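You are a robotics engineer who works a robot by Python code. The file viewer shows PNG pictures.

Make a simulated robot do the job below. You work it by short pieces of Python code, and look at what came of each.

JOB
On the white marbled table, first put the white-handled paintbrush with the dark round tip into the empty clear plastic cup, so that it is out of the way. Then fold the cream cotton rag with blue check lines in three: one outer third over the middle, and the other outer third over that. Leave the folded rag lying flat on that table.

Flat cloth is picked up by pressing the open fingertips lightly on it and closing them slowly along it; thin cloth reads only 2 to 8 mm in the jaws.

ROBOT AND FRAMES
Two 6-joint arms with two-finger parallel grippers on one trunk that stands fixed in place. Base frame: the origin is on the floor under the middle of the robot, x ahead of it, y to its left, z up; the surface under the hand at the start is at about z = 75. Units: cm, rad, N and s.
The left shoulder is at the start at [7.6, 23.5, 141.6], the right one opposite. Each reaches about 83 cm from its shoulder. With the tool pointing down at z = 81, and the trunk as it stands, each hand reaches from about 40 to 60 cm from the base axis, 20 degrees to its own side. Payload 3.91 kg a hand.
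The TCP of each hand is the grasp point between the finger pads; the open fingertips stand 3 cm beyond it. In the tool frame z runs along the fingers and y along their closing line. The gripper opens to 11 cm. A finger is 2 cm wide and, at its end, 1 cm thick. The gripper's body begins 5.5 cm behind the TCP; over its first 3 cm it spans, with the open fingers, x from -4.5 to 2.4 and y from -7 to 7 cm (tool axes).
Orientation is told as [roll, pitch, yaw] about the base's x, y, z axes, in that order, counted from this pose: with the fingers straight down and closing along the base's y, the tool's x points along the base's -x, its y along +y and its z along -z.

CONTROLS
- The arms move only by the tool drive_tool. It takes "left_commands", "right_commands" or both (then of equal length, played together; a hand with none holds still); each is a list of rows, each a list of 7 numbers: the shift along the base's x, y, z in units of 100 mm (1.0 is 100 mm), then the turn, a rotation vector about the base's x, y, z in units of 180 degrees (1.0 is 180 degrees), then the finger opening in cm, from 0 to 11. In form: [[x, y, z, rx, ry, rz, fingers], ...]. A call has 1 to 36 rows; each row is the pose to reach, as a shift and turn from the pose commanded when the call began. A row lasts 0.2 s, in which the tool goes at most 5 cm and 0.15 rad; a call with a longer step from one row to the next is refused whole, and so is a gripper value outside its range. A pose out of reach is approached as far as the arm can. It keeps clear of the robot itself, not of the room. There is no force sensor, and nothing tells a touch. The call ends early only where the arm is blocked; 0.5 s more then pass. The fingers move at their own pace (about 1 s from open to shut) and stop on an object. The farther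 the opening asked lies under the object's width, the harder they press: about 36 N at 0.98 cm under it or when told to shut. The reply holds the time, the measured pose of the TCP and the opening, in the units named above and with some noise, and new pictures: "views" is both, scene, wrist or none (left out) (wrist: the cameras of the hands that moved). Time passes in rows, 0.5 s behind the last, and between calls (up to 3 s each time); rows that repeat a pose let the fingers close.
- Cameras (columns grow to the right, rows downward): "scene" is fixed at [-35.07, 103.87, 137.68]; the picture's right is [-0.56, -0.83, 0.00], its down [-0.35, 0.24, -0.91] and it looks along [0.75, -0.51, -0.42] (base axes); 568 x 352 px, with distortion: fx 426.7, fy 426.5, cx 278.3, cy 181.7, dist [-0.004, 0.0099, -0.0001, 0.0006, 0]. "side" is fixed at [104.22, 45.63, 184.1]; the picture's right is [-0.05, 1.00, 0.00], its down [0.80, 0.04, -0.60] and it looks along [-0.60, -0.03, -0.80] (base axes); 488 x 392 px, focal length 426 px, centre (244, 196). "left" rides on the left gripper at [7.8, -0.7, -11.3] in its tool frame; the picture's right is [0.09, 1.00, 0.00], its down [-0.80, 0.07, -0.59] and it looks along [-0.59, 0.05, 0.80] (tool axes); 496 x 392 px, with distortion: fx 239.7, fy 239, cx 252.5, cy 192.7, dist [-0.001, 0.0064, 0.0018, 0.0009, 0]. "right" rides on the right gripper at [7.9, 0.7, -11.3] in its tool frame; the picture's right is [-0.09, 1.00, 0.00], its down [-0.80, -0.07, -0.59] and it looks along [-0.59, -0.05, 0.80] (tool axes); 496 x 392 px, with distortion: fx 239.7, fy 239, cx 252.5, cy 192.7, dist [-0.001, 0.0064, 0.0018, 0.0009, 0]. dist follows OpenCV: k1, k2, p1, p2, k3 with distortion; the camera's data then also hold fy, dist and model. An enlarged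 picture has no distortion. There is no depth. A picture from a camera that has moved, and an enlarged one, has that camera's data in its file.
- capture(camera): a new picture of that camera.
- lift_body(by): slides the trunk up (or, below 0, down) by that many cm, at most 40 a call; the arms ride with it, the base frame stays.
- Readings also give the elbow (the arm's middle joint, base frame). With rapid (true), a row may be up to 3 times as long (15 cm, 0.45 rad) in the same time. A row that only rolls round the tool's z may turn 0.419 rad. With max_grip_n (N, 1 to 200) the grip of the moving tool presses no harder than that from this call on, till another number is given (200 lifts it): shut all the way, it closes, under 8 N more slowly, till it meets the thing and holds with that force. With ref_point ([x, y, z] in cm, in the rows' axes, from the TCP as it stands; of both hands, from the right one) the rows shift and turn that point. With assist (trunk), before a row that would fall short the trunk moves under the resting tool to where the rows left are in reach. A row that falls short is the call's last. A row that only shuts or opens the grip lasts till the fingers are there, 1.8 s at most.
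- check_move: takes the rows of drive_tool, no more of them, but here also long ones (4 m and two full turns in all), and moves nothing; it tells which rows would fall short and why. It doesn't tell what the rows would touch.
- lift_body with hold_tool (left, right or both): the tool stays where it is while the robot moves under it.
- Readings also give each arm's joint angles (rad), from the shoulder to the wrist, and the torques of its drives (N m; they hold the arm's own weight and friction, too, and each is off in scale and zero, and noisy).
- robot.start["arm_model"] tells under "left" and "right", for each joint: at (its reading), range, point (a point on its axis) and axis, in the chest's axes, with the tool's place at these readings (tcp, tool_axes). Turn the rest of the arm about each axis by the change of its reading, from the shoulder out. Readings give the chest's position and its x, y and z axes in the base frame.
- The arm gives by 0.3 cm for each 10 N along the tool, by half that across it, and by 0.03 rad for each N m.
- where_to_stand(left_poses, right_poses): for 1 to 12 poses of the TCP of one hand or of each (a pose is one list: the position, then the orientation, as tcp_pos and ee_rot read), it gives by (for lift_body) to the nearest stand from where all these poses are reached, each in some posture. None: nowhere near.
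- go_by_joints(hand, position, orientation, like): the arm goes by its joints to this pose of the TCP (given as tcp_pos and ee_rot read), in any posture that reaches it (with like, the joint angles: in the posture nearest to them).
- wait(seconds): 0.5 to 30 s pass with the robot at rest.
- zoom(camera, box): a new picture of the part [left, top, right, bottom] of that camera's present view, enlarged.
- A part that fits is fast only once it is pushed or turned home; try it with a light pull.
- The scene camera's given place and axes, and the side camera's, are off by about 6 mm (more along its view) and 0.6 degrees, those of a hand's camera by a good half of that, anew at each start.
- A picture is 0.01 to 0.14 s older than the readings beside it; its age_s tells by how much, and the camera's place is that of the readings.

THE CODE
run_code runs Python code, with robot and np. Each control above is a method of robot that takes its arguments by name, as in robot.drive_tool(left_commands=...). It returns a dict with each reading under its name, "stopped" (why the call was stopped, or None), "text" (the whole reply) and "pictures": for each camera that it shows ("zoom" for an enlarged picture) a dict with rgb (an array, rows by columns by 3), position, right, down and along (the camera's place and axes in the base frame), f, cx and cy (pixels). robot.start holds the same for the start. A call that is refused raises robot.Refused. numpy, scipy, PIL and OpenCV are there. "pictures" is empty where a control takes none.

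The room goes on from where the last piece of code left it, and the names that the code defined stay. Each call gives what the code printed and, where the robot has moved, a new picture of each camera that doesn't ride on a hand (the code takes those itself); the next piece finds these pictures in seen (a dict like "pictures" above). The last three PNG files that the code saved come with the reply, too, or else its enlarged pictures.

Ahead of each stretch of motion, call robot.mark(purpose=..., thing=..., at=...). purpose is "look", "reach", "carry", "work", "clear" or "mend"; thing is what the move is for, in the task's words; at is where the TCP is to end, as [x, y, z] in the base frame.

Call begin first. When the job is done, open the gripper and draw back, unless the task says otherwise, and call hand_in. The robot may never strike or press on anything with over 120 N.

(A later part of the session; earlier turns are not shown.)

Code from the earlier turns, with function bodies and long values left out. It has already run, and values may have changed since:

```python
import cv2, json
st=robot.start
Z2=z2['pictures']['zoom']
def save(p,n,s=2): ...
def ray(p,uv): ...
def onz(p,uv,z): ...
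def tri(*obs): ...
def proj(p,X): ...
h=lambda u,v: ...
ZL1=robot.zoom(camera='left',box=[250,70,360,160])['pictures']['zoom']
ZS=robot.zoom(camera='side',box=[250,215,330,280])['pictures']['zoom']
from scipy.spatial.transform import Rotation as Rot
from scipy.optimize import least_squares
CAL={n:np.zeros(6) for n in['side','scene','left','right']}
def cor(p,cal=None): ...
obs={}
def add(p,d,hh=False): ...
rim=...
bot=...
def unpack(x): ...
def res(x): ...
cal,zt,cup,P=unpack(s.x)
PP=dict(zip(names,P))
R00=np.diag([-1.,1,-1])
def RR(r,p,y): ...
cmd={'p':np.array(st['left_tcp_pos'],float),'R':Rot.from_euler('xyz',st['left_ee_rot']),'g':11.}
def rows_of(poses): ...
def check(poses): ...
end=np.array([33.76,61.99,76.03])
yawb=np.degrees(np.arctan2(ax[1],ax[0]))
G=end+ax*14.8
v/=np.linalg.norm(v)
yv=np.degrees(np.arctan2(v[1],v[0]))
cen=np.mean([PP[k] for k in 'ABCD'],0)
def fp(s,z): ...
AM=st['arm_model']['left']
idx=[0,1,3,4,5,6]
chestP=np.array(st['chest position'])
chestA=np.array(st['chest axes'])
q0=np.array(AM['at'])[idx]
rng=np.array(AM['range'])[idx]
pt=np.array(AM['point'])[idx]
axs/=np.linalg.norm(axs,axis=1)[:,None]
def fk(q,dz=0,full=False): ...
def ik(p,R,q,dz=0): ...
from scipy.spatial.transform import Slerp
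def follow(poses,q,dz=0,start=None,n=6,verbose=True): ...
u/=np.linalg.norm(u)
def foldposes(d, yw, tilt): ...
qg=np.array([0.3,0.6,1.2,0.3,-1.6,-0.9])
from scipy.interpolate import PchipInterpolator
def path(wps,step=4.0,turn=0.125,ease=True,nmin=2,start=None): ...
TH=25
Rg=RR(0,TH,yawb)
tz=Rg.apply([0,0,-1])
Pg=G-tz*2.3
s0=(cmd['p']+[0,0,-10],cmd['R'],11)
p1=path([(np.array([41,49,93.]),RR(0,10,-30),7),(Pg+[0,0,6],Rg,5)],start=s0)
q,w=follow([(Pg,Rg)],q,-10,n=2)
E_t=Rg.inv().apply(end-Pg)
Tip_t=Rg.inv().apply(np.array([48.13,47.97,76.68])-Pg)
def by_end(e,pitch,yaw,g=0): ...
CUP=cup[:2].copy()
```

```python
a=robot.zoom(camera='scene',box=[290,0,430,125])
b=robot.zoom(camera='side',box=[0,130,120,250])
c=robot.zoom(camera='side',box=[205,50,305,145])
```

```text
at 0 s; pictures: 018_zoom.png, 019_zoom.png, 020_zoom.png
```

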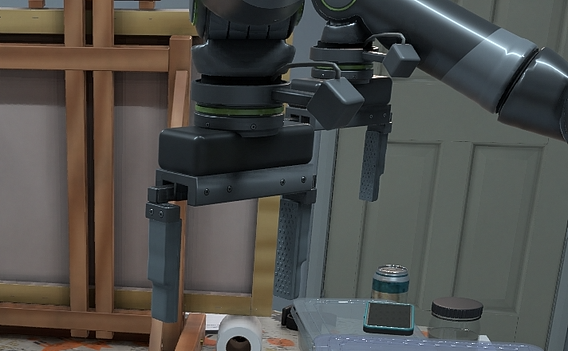

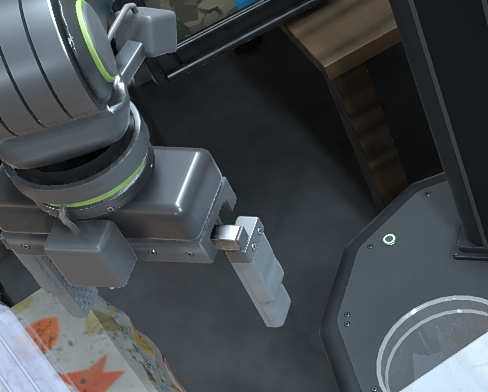

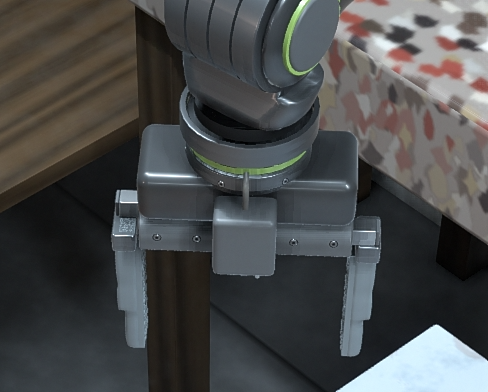

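```python
def cap(cam='left',box=None):
    p=(robot.zoom(camera=cam,box=box)['pictures']['zoom'] if box else robot.capture(camera=cam)['pictures'][cam]);p['cam']=cam;return p
def show(r):
    print('stopped',r['stopped'],'t',r['clock'],'tcp',r['left_tcp_pos'],'rot',np.degrees(r['left_ee_rot']).round(1),'w',r['left_gripper_width'],'\n cmd',cmd['p'].round(2),cmd['R'].as_euler('xyz',degrees=True).round(1),'q',r['left_joint angles'],'tq',r['left_joint torques'],'chest',r['chest position'])
def drive(poses,**kw):
    global last
    r=robot.drive_tool(left_commands=rows_of(poses),**kw)
    cmd['p'],cmd['R'],cmd['g']=np.array(poses[-1][0],float),poses[-1][1],poses[-1][2]
    last=r;show(r)
    if r['stopped']: print(r['text']);raise RuntimeError('stopped')
    return r
robot.mark(purpose='reach',thing='white-handled paintbrush',at=list(map(float,Pg.round(1))))
r=robot.lift_body(by=-10);print(r['text'])
cmd['p']=cmd['p']+[0,0,-10]
L1=cap();L1b=cap(box=[30,90,190,220])
p1=path([(np.array([41,49,93.]),RR(0,10,-30),7),(Pg+[0,0,6],Rg,5)])
c=check(p1+[(Pg,Rg,5)])
if 'short' not in c['text']:
    drive(p1)
    L2=cap();save(L2,'L2.png')
save(L1,'L1.png')
```

```text
clock: 1.8
left_tcp_pos: [32.02, 44.0, 106.6]
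left_ee_rot: [-0.002, 0.004, -0.003]
left_gripper_width: 11.0
left_joint angles: [-0.255, 1.599, 0.0, 2.238, 1.443, -1.356, 0.62]
left_joint torques: [5.94, 13.3, -0.99, 1.5, -0.03, -0.1, -0.1]
left_elbow: [7.68, 58.41, 132.44]
right_tcp_pos: [59.77, 5.13, 106.04]
right_ee_rot: [-0.002, 0.002, -0.002]
right_gripper_width: 11.02
right_joint angles: [1.028, -0.347, 0.0, 1.033, -0.086, -2.012, 0.469]
right_joint torques: [17.08, -2.24, -0.76, 5.11, -0.23, 0.11, 0.09]
right_elbow: [35.36, -7.54, 114.91]
trunk travel left (down, up): [-81.1, 12.9]
chest position: [0.53, 0.31, 131.47]
chest axes: [[1.0, 0.0, -0.0034], [0.0, 1.0, -0.0025], [0.0034, 0.0025, 1.0]]
every row is in reach
stopped None t 5.7 tcp [44.73, 50.99, 84.86] rot [  0.2  25.  -44.5] w 5.0 
 cmd [45.01 50.95 84.7 ] [ -0.   25.  -44.5] q [0.33, 0.541, 0.0, 1.204, 0.173, -1.84, -0.932] tq [16.65, 10.92, -0.88, 5.82, -0.2, -0.29, -0.04] chest [0.56, 0.26, 131.57]
at 6 s; pictures: scene, side, L2.png, L1.png
```

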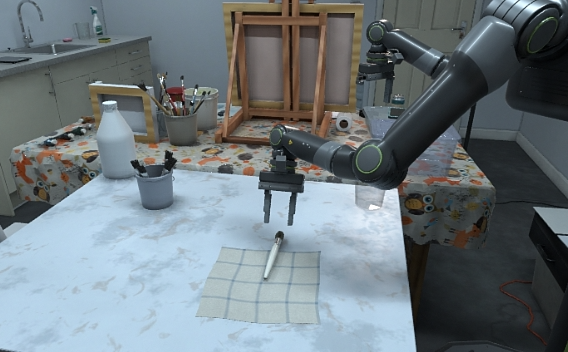

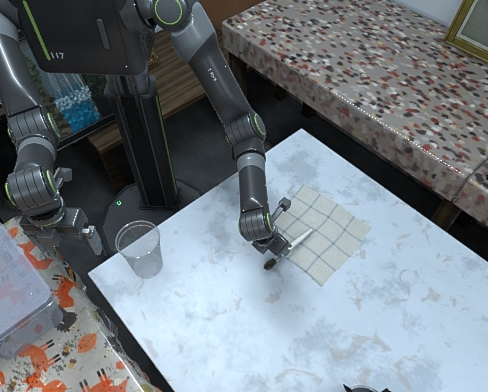

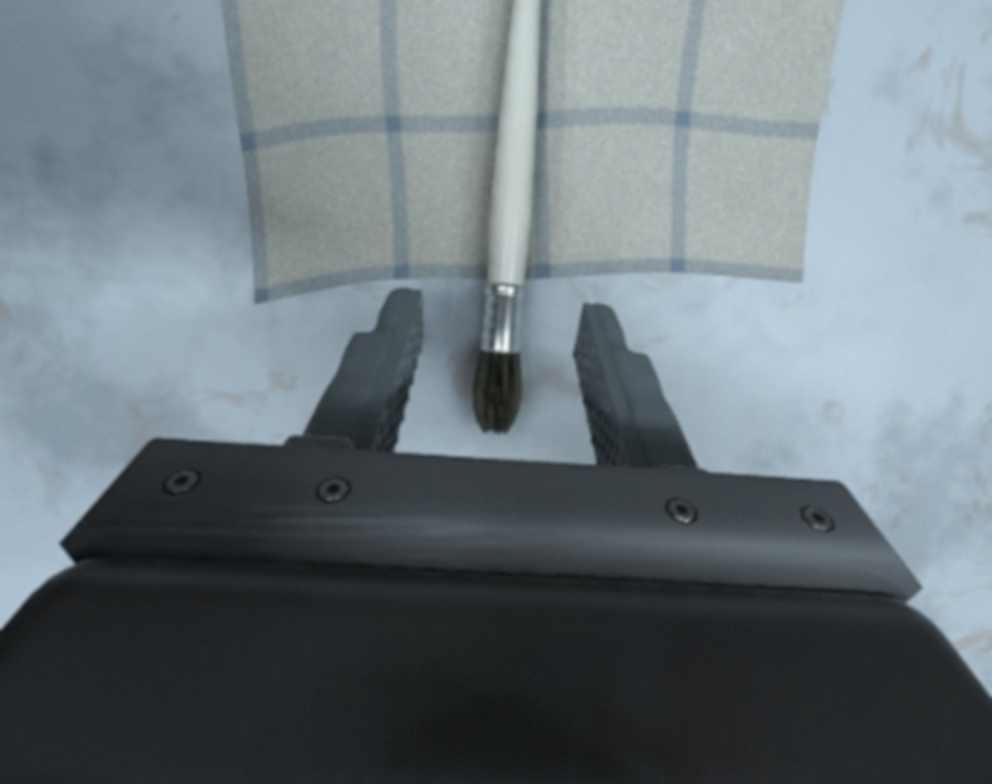

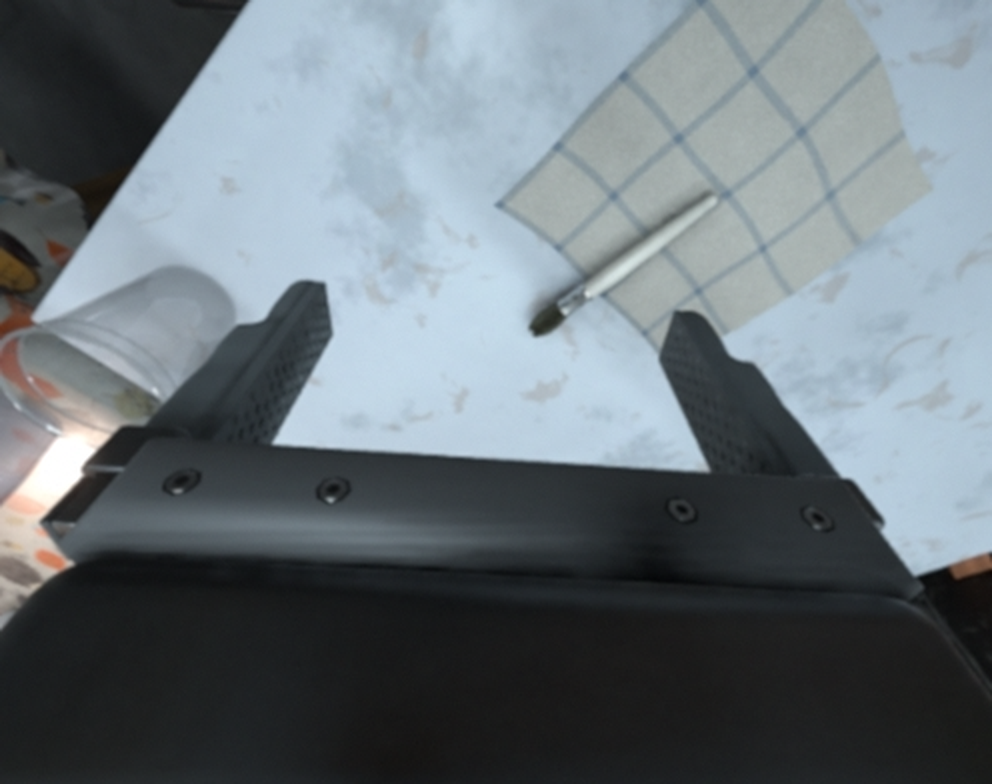

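```python
add(L2,dict(D=(255,304),G00=(261,296),G10=(402,272),G30=(678,265),C=(802,281),G01=(249,141),G11=(393,123),G31=(683,119)),True)
add(L1,dict(D=(496,205),G00=(501,205),G10=(559,246),G01=(559,148),G11=(614,196),G31=(763,248),G22=(726,195),G32=(830,194),G12=(679,139),G23=(801,132),B=(933,186)),True)
rim.append((L1,[h(*x) for x in[(3,375),(20,335),(70,322),(120,340),(160,385),(30,415)]]))
bot.append((L1,[h(*x) for x in[(170,267),(210,276),(234,305)]]))
names=list(obs)
x0=np.r_[np.zeros(24),75,47.3,14.4,88.8,5,3.7,np.ravel([onz(*obs[k][0],75)[:2] for k in names])]
s=least_squares(res,x0,loss='soft_l1');cal,zt,cup,P=unpack(s.x)
sd=np.sqrt(np.diag(np.linalg.inv(s.jac.T@s.jac)))
print(cal,zt,sd[24:30],cup,np.sqrt(np.mean(s.fun**2)));CAL.update(cal)
PP=dict(zip(names,P));print({k:PP[k] for k in 'ABCDT'})
BR={}
for k,o in dict(end=[(ZS,h(757,171)),(ZL1,h(800,127)),(Z2,(299,187)),(L1,h(716,198))],f0=[(ZS,h(396,472)),(ZL1,h(345,484)),(L2,h(505,286))],f1=[(ZS,h(303,548)),(ZL1,h(254,557)),(L2,h(499,350))],tip=[(ZS,h(180,650)),(ZL1,h(138,648)),(Z2,(344,48)),(L2,h(495,431))]).items():
    BR[k],e=tri(*[(cor(p),uv) for p,uv in o]);print(k,BR[k],e)
r=robot.capture(camera='left');print(r['text'])
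def toolM(r): return Rot.from_euler('xyz',r['left_ee_rot']).as_matrix()@R00
for y in(-2.5,2.5):
  for x in(1,-1):
    X=np.array(last['left_tcp_pos'])+toolM(last)@[x,y,3];print(x,y,proj(L2,X)*2+.5,proj(cor(L2),X)*2+.5)
ZF=cap(box=[180,125,330,225]);save(ZF,'a.png')
```

```text
{'side': array([-0.184,  0.082, -0.429,  0.001, -0.002, -0.003]), 'scene': array([-0.205, -0.313, -0.286,  0.004, -0.009, -0.008]), 'left': array([-0.003,  0.134,  0.173,  0.007,  0.005,  0.001]), 'right': array([ 0.073, -0.105, -0.059,  0.002,  0.001,  0.001])} 75.01113704351854 [0.233 0.141 0.145 0.227 0.029 0.063] [48.33  14.859 89.892  5.807  4.042] 4.355819932785308
{'A': array([15.706, 60.121]), 'B': array([31.573, 80.572]), 'C': array([52.131, 64.206]), 'D': array([36.232, 43.637]), 'T': array([51.387, -1.775])}
end [33.65 62.28 75.8 ] [0.03, 0.06, 0.1, 0.06]
f0 [43.05 53.07 76.33] [0.15, 0.08, 0.08]
f1 [45.16 50.96 76.31] [0.06, 0.04, 0.06]
tip [48.03 48.23 76.39] [0.07, 0.06, 0.11, 0.12]
taken
1 -2.5 [429.283 291.17 ] [426.296 289.284]
-1 -2.5 [429.623 343.986] [426.687 342.959]
1 2.5 [582.686 303.372] [581.206 301.665]
-1 2.5 [572.322 354.555] [570.795 353.61 ]
at 6 s; pictures: a.png
```

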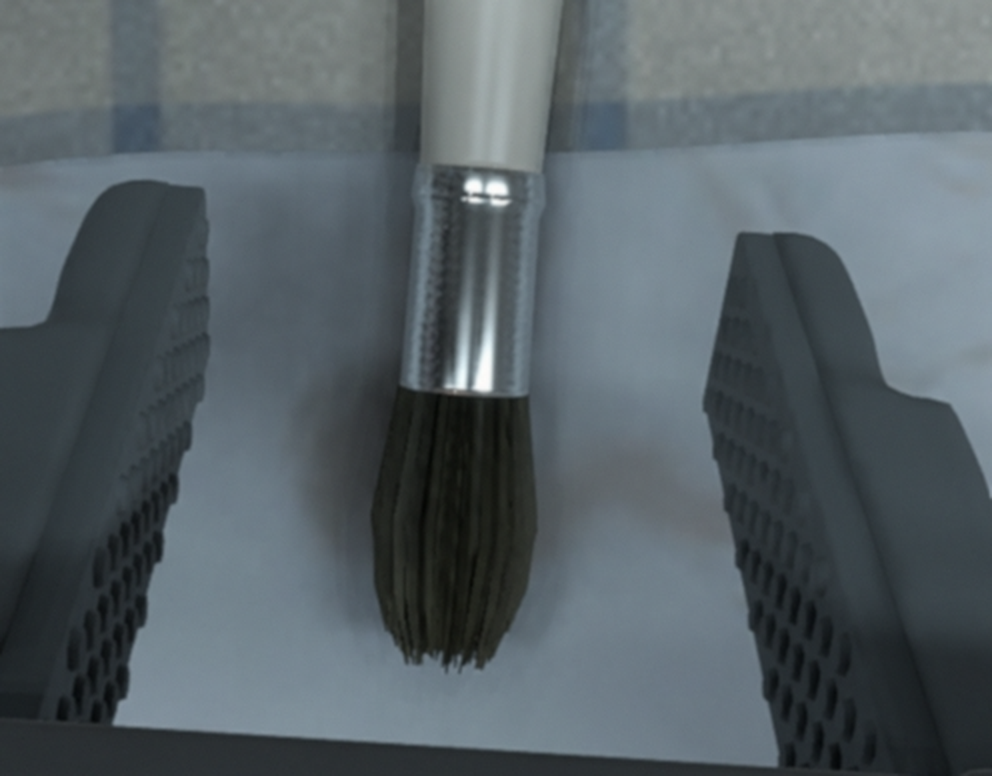

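```python
obs['G31']=[o for o in obs['G31'] if o[0] is not L1];obs['G32']=[o for o in obs['G32'] if o[0] is not L1]
add(L1,dict(G32=(763,248)),True)
x0=s.x.copy()
s=least_squares(res,x0,loss='soft_l1');cal,zt,cup,P=unpack(s.x)
print(cal,zt,cup,np.sqrt(np.mean(s.fun**2)),np.abs(s.fun).max());CAL.update(cal)
PP=dict(zip(names,P));print({k:PP[k] for k in 'ABCDT'})
for k,o in dict(end=[(ZS,h(757,171)),(ZL1,h(800,127)),(Z2,(299,187)),(L1,h(716,198))],f0=[(ZS,h(396,472)),(ZL1,h(345,484)),(L2,h(505,286))],f1=[(ZS,h(303,548)),(ZL1,h(254,557)),(L2,h(499,350))],tip=[(ZS,h(180,650)),(ZL1,h(138,648)),(Z2,(344,48)),(L2,h(495,431))]).items():
    BR[k],e=tri(*[(cor(p),uv) for p,uv in o]);print(k,BR[k],e)
for y in(-2.5,2.5):
  for x in(1,-1):
    X=np.array(last['left_tcp_pos'])+toolM(last)@[x,y,3];print(x,y,proj(cor(ZF),X)*2+.5)
print(np.linalg.norm(onz(cor(ZF),h(410,280),76.2)-onz(cor(ZF),h(535,280),76.2)),np.linalg.norm(onz(cor(ZF),h(372,520),76.2)-onz(cor(ZF),h(537,525),76.2)))
```

```text
{'side': array([-0.169,  0.086, -0.472,  0.001, -0.002, -0.003]), 'scene': array([-0.219, -0.327, -0.296,  0.004, -0.009, -0.008]), 'left': array([0.024, 0.122, 0.143, 0.006, 0.004, 0.001]), 'right': array([ 0.075, -0.099, -0.055,  0.002,  0.001,  0.001])} 75.04072780682857 [48.346 14.867 89.923  5.809  4.04 ] 1.4232639103845437 9.906028657338624
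{'A': array([15.718, 60.135]), 'B': array([31.588, 80.584]), 'C': array([52.145, 64.219]), 'D': array([36.247, 43.649]), 'T': array([51.404, -1.769])}
end [33.66 62.29 75.83] [0.03, 0.06, 0.09, 0.05]
f0 [43.06 53.08 76.35] [0.15, 0.08, 0.08]
f1 [45.18 50.97 76.34] [0.05, 0.04, 0.06]
tip [48.05 48.24 76.42] [0.07, 0.05, 0.11, 0.12]
1 -2.5 [216.4   185.762]
-1 -2.5 [217.979 363.472]
1 2.5 [727.51  227.075]
-1 2.5 [693.29  398.927]
1.728991959483809 2.350274977508751
at 6 s; pictures: none, as the robot has not moved
```

```python
end=BR['end'];ax=(BR['f1']-end)/np.linalg.norm(BR['f1']-end)
G=end+ax*14.8;G[2]=76.3;Pg=G-tz*2.35;print(G,Pg)
robot.mark(purpose='reach',thing='white-handled paintbrush',at=list(map(float,Pg.round(1))))
drive([(Pg+[0,0,3.6],Rg,4.6),(Pg+[0,0,1.1],Rg,4.2),(Pg,Rg,4.0),(Pg,Rg,0)],max_grip_n=20)
rg=last
ZF2=cap(box=[180,110,330,230]);save(ZF2,'a.png')
```

```text
[44.211 51.922 76.3  ] [44.92  51.226 78.43 ]
stopped None t 8.2 tcp [44.82, 51.19, 78.59] rot [ -0.4  25.  -44.7] w 1.65 
 cmd [44.92 51.23 78.43] [ -0.   25.  -44.5] q [0.368, 0.485, 0.0, 0.948, 0.124, -1.623, -0.948] tq [17.22, 9.47, -0.94, 5.16, -0.23, -0.15, -0.06] chest [0.54, 0.23, 131.58]
at 8 s; pictures: scene, side, a.png
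```

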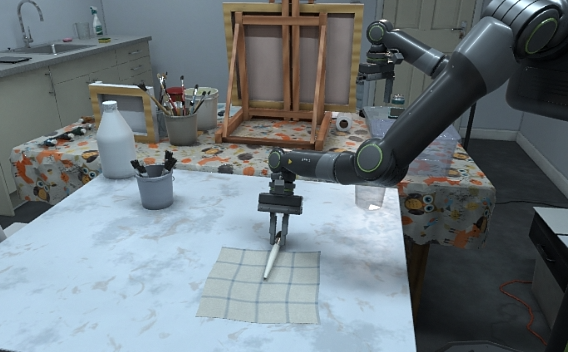

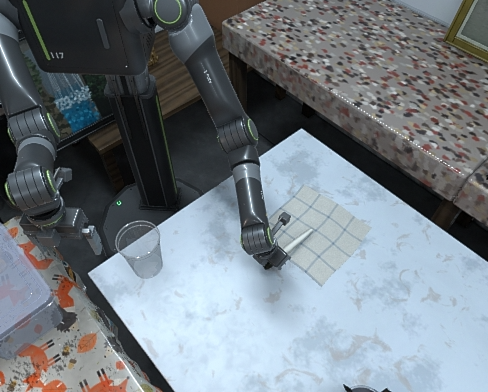

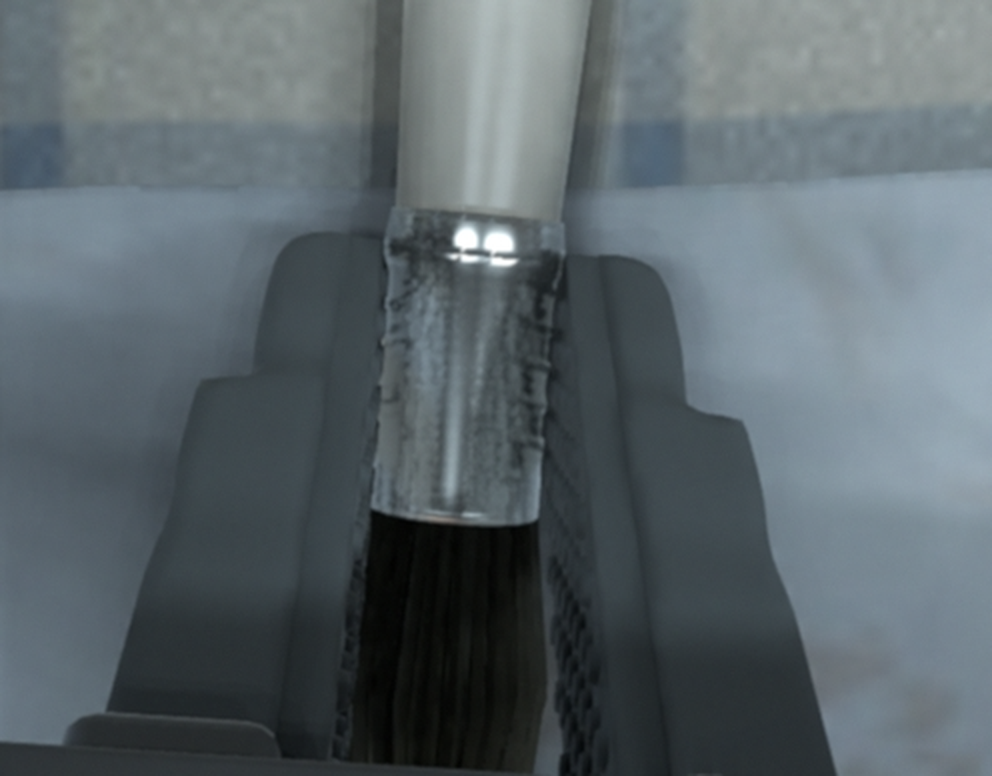

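```python
Pm=np.array(rg['left_tcp_pos']);Rm=Rot.from_euler('xyz',rg['left_ee_rot'])
E_t=Rg.inv().apply(end-Pm);Tip_t=Rg.inv().apply(BR['tip']-Pm)
CUP=cup[:2].copy();yw=-47;bd=np.array([-np.cos(np.radians(yw)),-np.sin(np.radians(yw))])
p2=path([(Pg+[0,0,5],Rg,0),by_end([38,48,87.5],-9,-45),by_end([42,28,93.1],-42,yw),by_end(np.r_[CUP+bd*2.0,93.1],-50,yw)],turn=.12)
fin=by_end(np.r_[CUP+bd*3.0,75.7],-40,yw)
for p,R,g in p2: print((p+R.apply(E_t)).round(1),end=' ')
c=check(p2+[fin])
if 'short' not in c['text']:
    robot.mark(purpose='carry',thing='white-handled paintbrush into the clear plastic cup',at=list(map(float,fin[0].round(1))))
    drive(p2)
    L3=cap();save(L3,'a.png');S3=cap('scene',[300,70,460,225]);save(S3,'b.png');D3=cap('side',[70,160,220,300]);save(D3,'c.png')
```

```text
[33.8 62.3 77.8] [33.8 62.2 81.7] [34.2 60.7 84.1] [34.9 58.2 85.3] [35.7 55.5 86. ] [36.6 52.5 86.5] [37.6 49.4 87.1] [38.5 46.  88.2] [39.3 42.5 89.4] [40.  38.9 90.7] [40.8 34.9 92. ] [41.6 30.2 93. ] [42.7 25.4 93.1] [44.6 21.1 93.1] [46.3 17.7 93.1] [47.  16.3 93.1] every row is in reach
stopped None t 12.5 tcp [47.49, 15.07, 109.23] rot [ -0.2 -50.1 -47. ] w 1.69 
 cmd [ 47.87  15.23 109.02] [ -0. -50. -47.] q [0.262, 0.225, 0.0, 2.297, 0.766, -1.693, -0.281] tq [13.35, 2.31, -0.96, 5.0, 0.11, 0.86, -0.05] chest [0.53, 0.12, 131.54]
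at 13 s; pictures: scene, side, a.png, b.png, c.png
```

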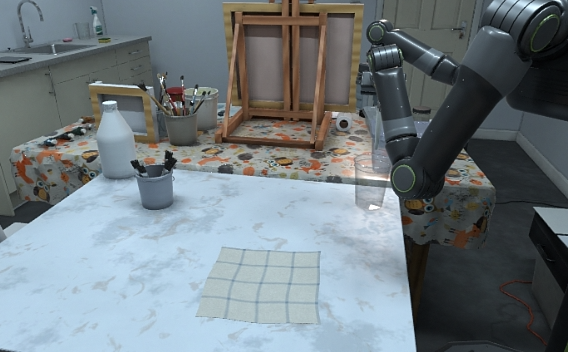

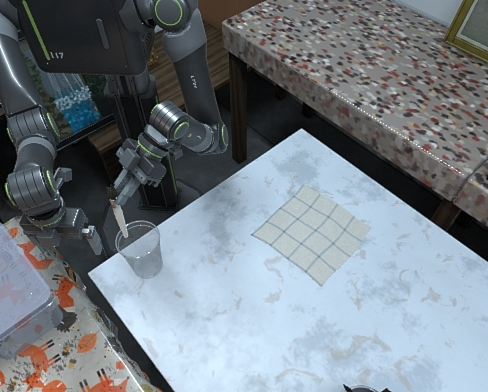

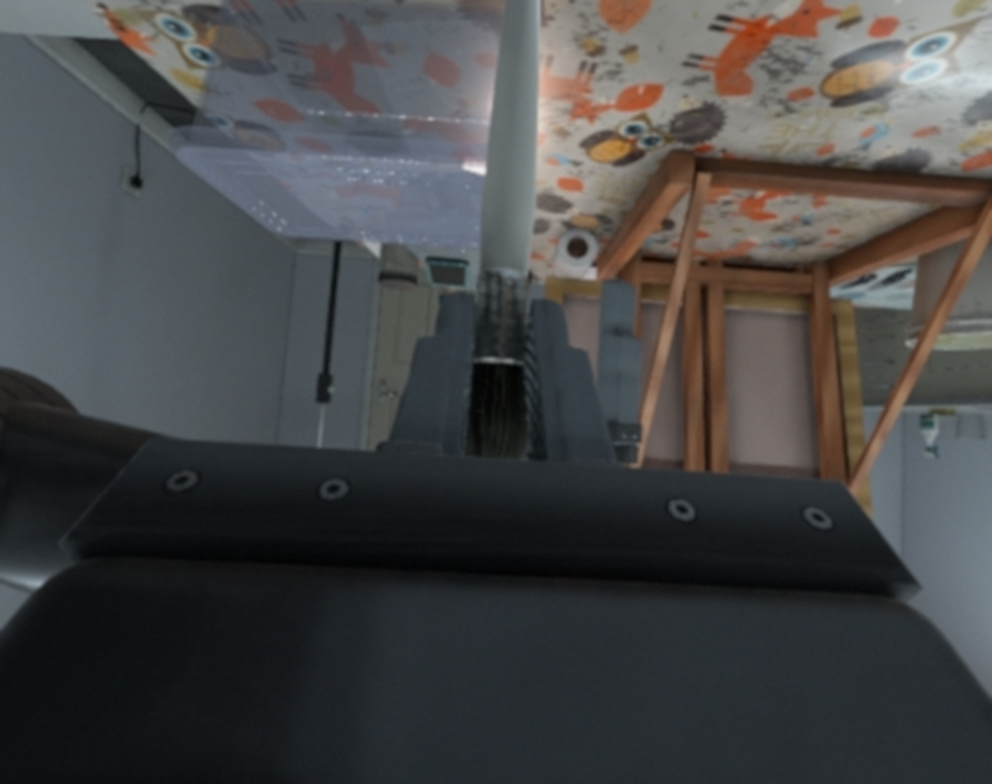

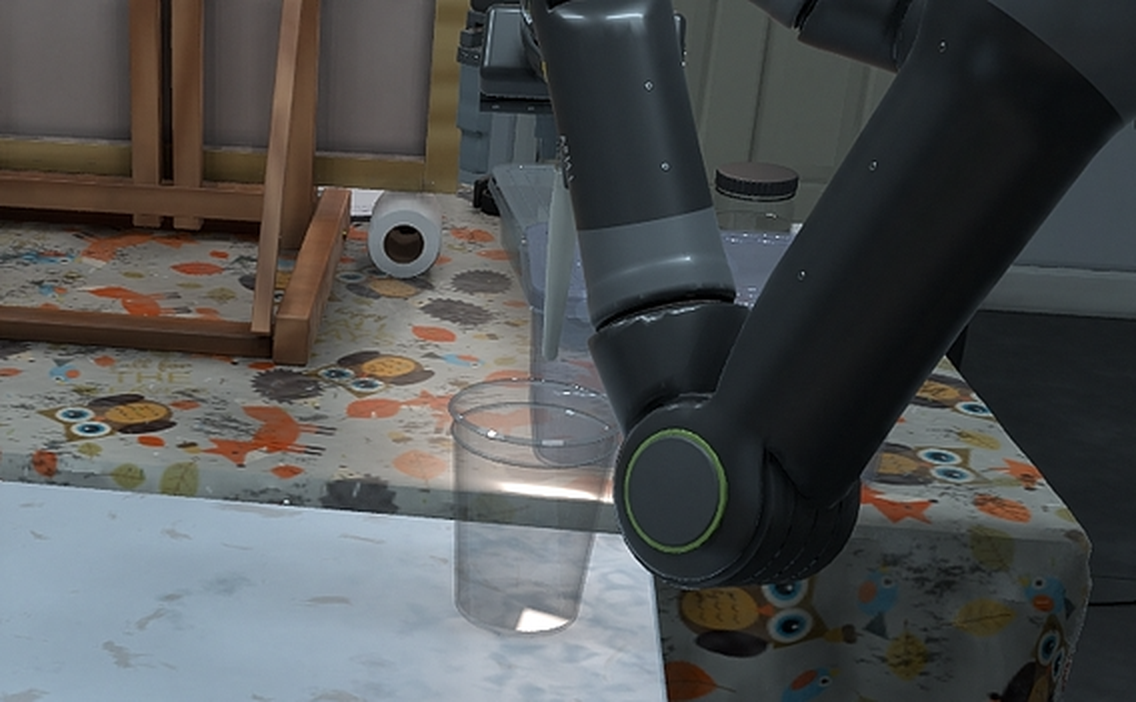

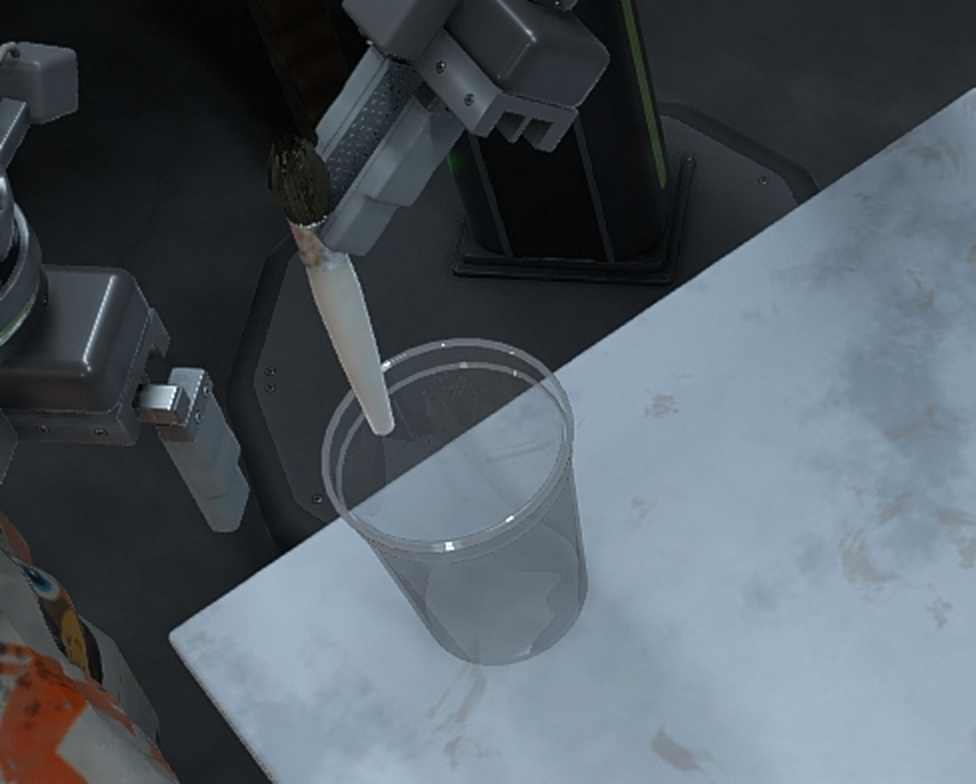

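```python
D3b=cap('side',[95,175,165,250]);S3b=cap('scene',[335,85,415,175]);ZF3=cap(box=[180,110,330,230])
save(D3b,'a.png');save(S3b,'b.png');save(ZF3,'c.png')
e3=tri((cor(S3),h(550,359)),(cor(D3),h(384,434)));print(e3)
Pm3=np.array(last['left_tcp_pos']);Rm3=Rot.from_euler('xyz',last['left_ee_rot'])
print('expected end',Pm3+Rm3.apply(E_t),'tip',Pm3+Rm3.apply(Tip_t))
print(proj(cor(D3),Pm3+Rm3.apply(E_t))*2,proj(cor(D3),Pm3+Rm3.apply(Tip_t))*2)
```

```text
(array([49.68, 12.75, 92.73]), [0.07, 0.07])
expected end [46.611 16.124 93.309] tip [ 49.799  12.821 112.898]
[468.008 371.606] [267.588 156.626]
at 13 s; pictures: a.png, b.png, c.png
```

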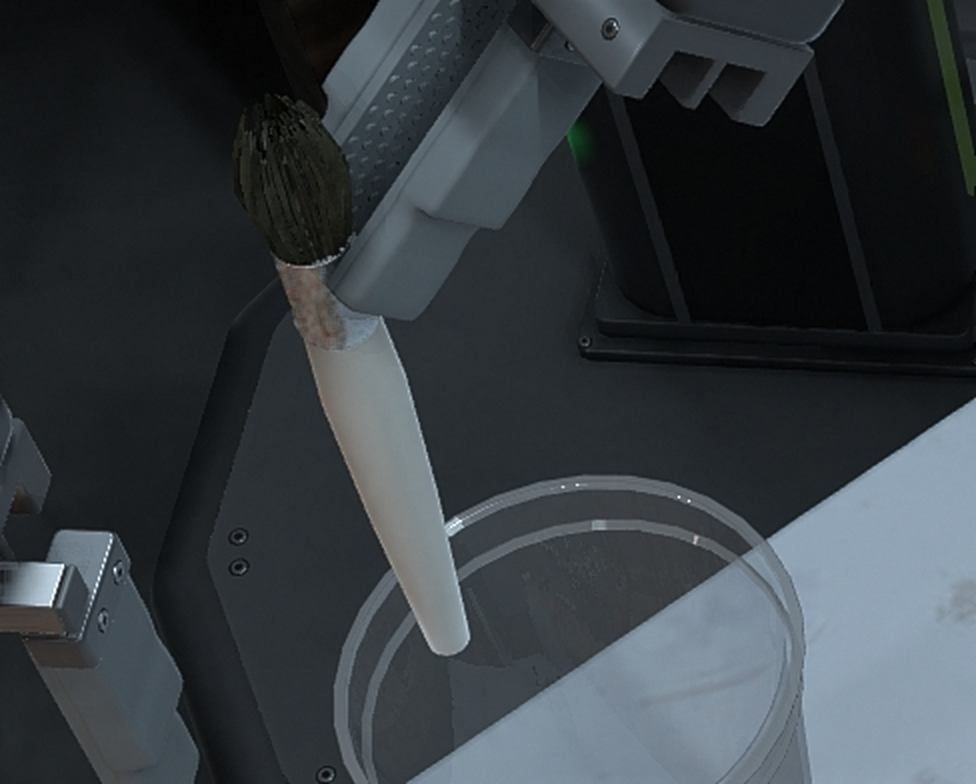

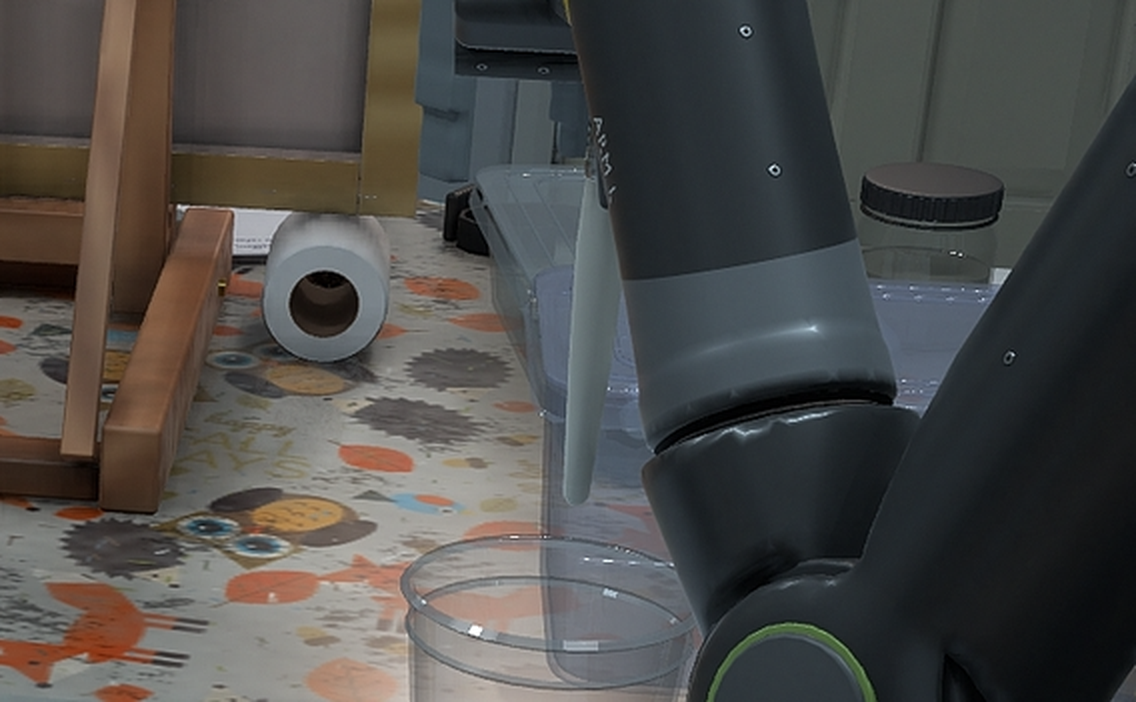

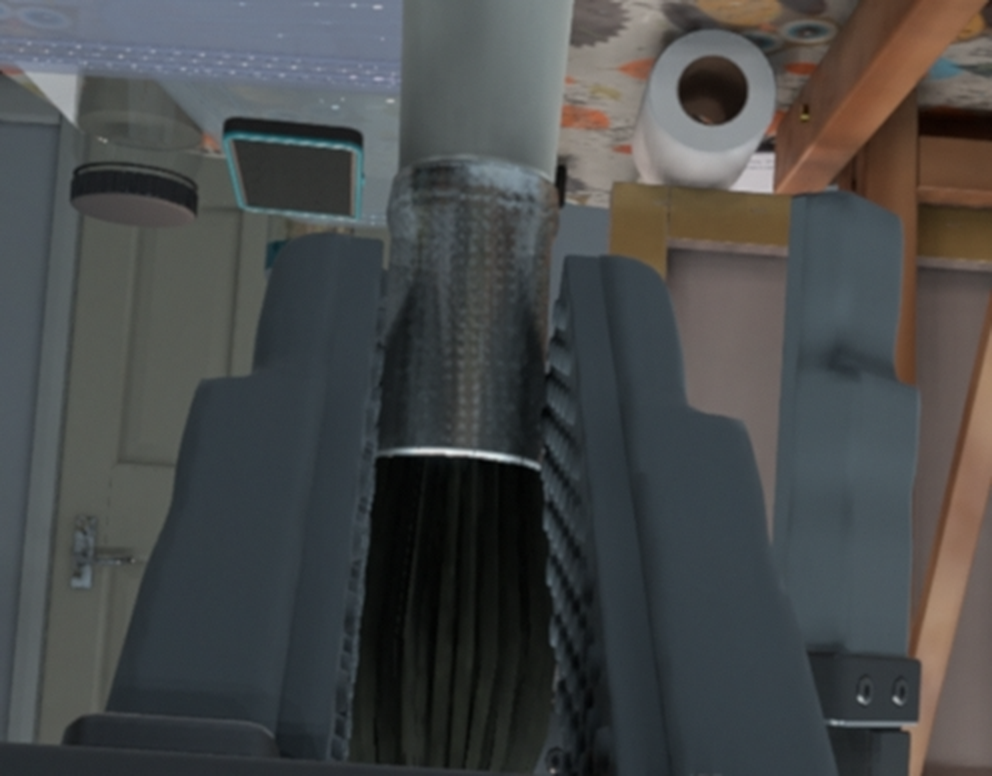

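```python
e3=tri((cor(S3b),h(576,505)),(cor(D3b),h(451,648)));print(e3)
def onplane(p,uv,P0,n):
    o,d=ray(p,uv);return o+d*((P0-o)@n)/(d@n)
ny=Rm3.apply([0,1,0])
f1_3=onplane(cor(D3b),h(316,246),Pm3,ny);tip3=onplane(cor(D3b),h(281,112),Pm3,ny);print(f1_3,tip3,np.linalg.norm(f1_3-e3[0]))
E_t=Rm3.inv().apply(e3[0]-Pm3);A_t=Rm3.inv().apply(f1_3-e3[0]);A_t/=np.linalg.norm(A_t)
for pit in(-26,-24,-22,-20):
    fin=by_end(np.r_[CUP+bd*2.9,75.6],pit,yw);p,R,_=fin;a=R.apply(A_t);e=p+R.apply(E_t)
    k=(89.9-e[2])/a[2];c=e+a*k
    M=R.as_matrix()@R00
    fc=[p+M@[x,y,z] for x in(-1,1) for y in(-2.7,2.7) for z in(3,1.5,.5)]+[p+M@[x,y,z] for x in(-1,1) for y in(-3.4,3.4) for z in(0.5,-.5)]
    print(pit,'lean',np.degrees(np.arccos(a[2])).round(1),'s at rim',k.round(1),'r at rim',np.linalg.norm(c[:2]-CUP).round(2),'tcp',p.round(1),'finger r max',max(np.linalg.norm(f[:2]-CUP) for f in fc if f[2]<90.3).round(2),'zmin',min(f[2] for f in fc).round(1))
```

```text
(array([49.55, 12.77, 92.66]), [0.0, 0.0])
[ 49.173  13.252 108.349] [ 48.932  13.524 112.655] 15.70091808683153
-26 lean 21.9 s at rim 15.4 r at rim 2.85 tcp [49.1 14.1 92. ] finger r max 4.26 zmin 88.8
-24 lean 23.9 s at rim 15.6 r at rim 3.44 tcp [49.5 13.7 91.8] finger r max 4.64 zmin 88.7
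-22 lean 25.9 s at rim 15.9 r at rim 4.05 tcp [49.9 13.3 91.7] finger r max 5.04 zmin 88.5
-20 lean 27.9 s at rim 16.2 r at rim 4.67 tcp [50.2 12.9 91.5] finger r max 5.44 zmin 88.3
at 13 s; pictures: none, as the robot has not moved
```

```python
fin=by_end(np.r_[CUP+bd*2.9,75.55],-24.5,yw)
p3=path([by_end(np.r_[CUP+bd*0.8,85],-36,yw),by_end(np.r_[CUP+bd*2.6,78],-26,yw),fin],step=3.0,turn=.09)
for p,R,g in p3: print((p+R.apply(E_t)).round(1),p.round(1))
c=check(p3)
if 'short' not in c['text']:
    robot.mark(purpose='carry',thing='white-handled paintbrush into the clear plastic cup',at=list(map(float,fin[0].round(1))))
    drive(p3)
    D4=cap('side',[100,195,180,290]);S4=cap('scene',[325,125,420,220]);L4=cap()
    save(D4,'a.png');save(S4,'b.png');save(L4,'c.png')
```

```text
[49.5 13.5 91.2] [ 48.   15.2 107.9]
[48.8 14.3 88.8] [ 48.2  15.  105.6]
[48.1 15.1 86.3] [ 48.4  14.8 103.1]
[47.5 15.8 83.7] [ 48.7  14.6 100.4]
[47.  16.3 81.1] [49.  14.2 97.8]
[46.6 16.7 78.6] [49.2 13.9 95.1]
[46.4 16.9 76.5] [49.4 13.8 92.8]
[46.4 17.  75.6] [49.4 13.8 91.8]
every row is in reach
stopped None t 15.1 tcp [49.04, 13.71, 91.99] rot [  0.  -24.5 -47.2] w 1.69 
 cmd [49.37 13.8  91.82] [  0.  -24.5 -47. ] q [0.194, -0.093, 0.0, 1.871, 0.208, -1.738, -0.703] tq [15.02, -1.32, -1.01, 6.55, 0.27, 0.31, -0.02] chest [0.52, 0.09, 131.57]
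at 15 s; pictures: scene, side, a.png, b.png, c.png
```

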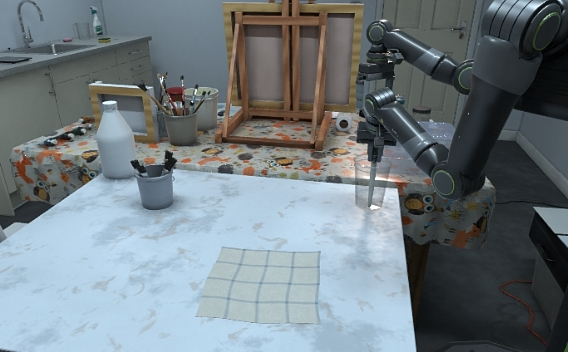

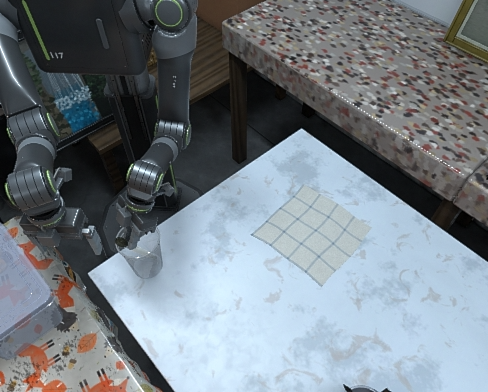

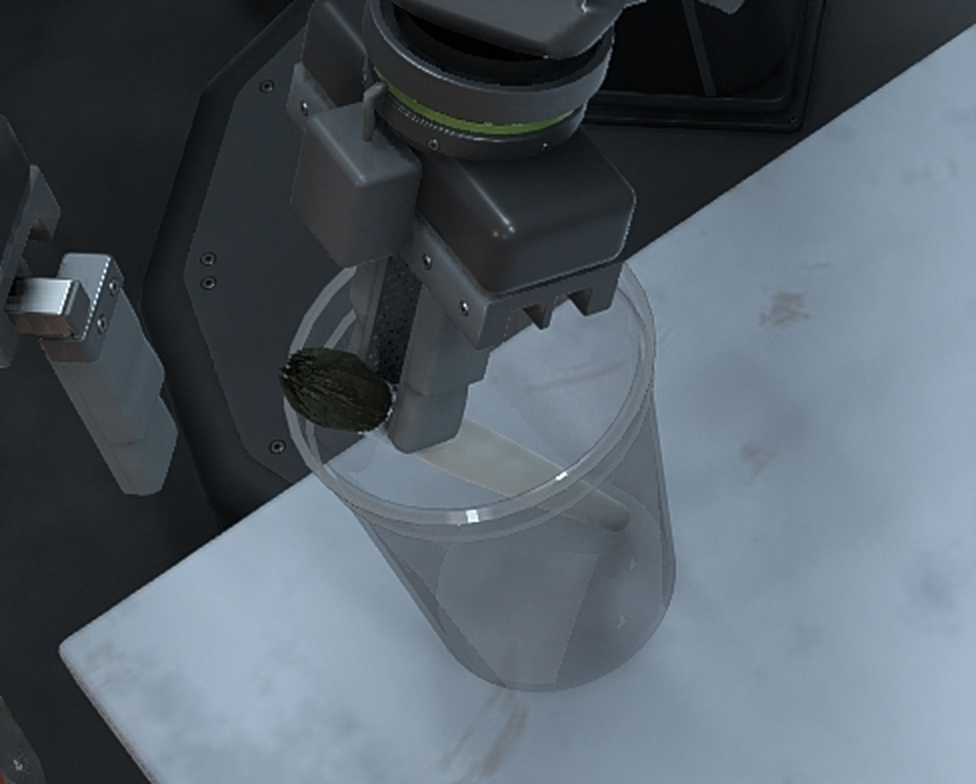

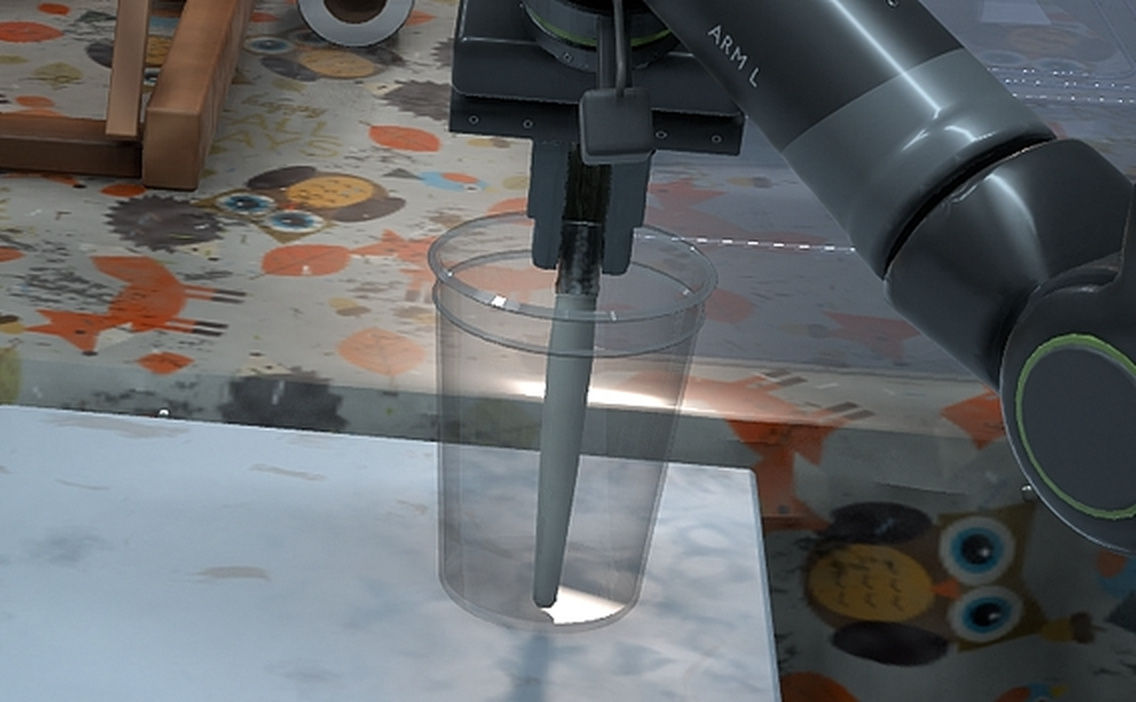

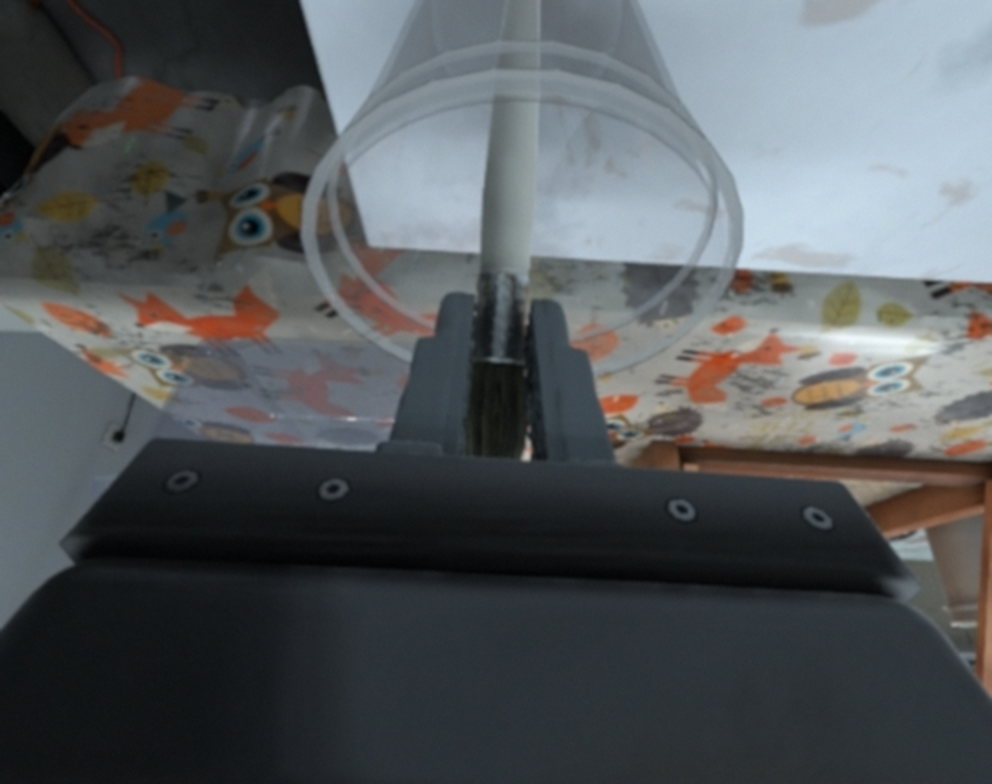

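```python
e4=tri((cor(S4),h(545,606)),(cor(D4),h(624,524)));print(e4,np.linalg.norm(e4[0][:2]-CUP))
dz_=float(np.clip(75.35-e4[0][2],-.5,0))
Pf=cmd['p']+[0.45,-0.1,dz_];Rf=cmd['R'];tzf=Rf.apply([0,0,-1]);print(Pf)
drive([(Pf,Rf,0),(Pf,Rf,0),(Pf,Rf,3.2)])
robot.mark(purpose='clear',thing='white-handled paintbrush',at=list(map(float,(Pf-tzf*7).round(1))))
D5=cap('side',[100,195,180,290]);S5=cap('scene',[325,125,420,220])
save(D5,'a.png');save(S5,'b.png')
```

```text
(array([46.05, 16.91, 75.76]), [0.1, 0.1]) 3.073395103646168
[49.825 13.695 91.415]
stopped None t 16.4 tcp [49.48, 13.48, 91.72] rot [ -0.2 -24.6 -46.9] w 3.22 
 cmd [49.82 13.7  91.41] [  0.  -24.5 -47. ] q [0.204, -0.087, 0.0, 1.845, 0.215, -1.723, -0.7] tq [13.89, -1.78, -0.96, 6.17, 0.11, 0.34, -0.08] chest [0.51, 0.08, 131.57]
at 16 s; pictures: scene, side, a.png, b.png
```

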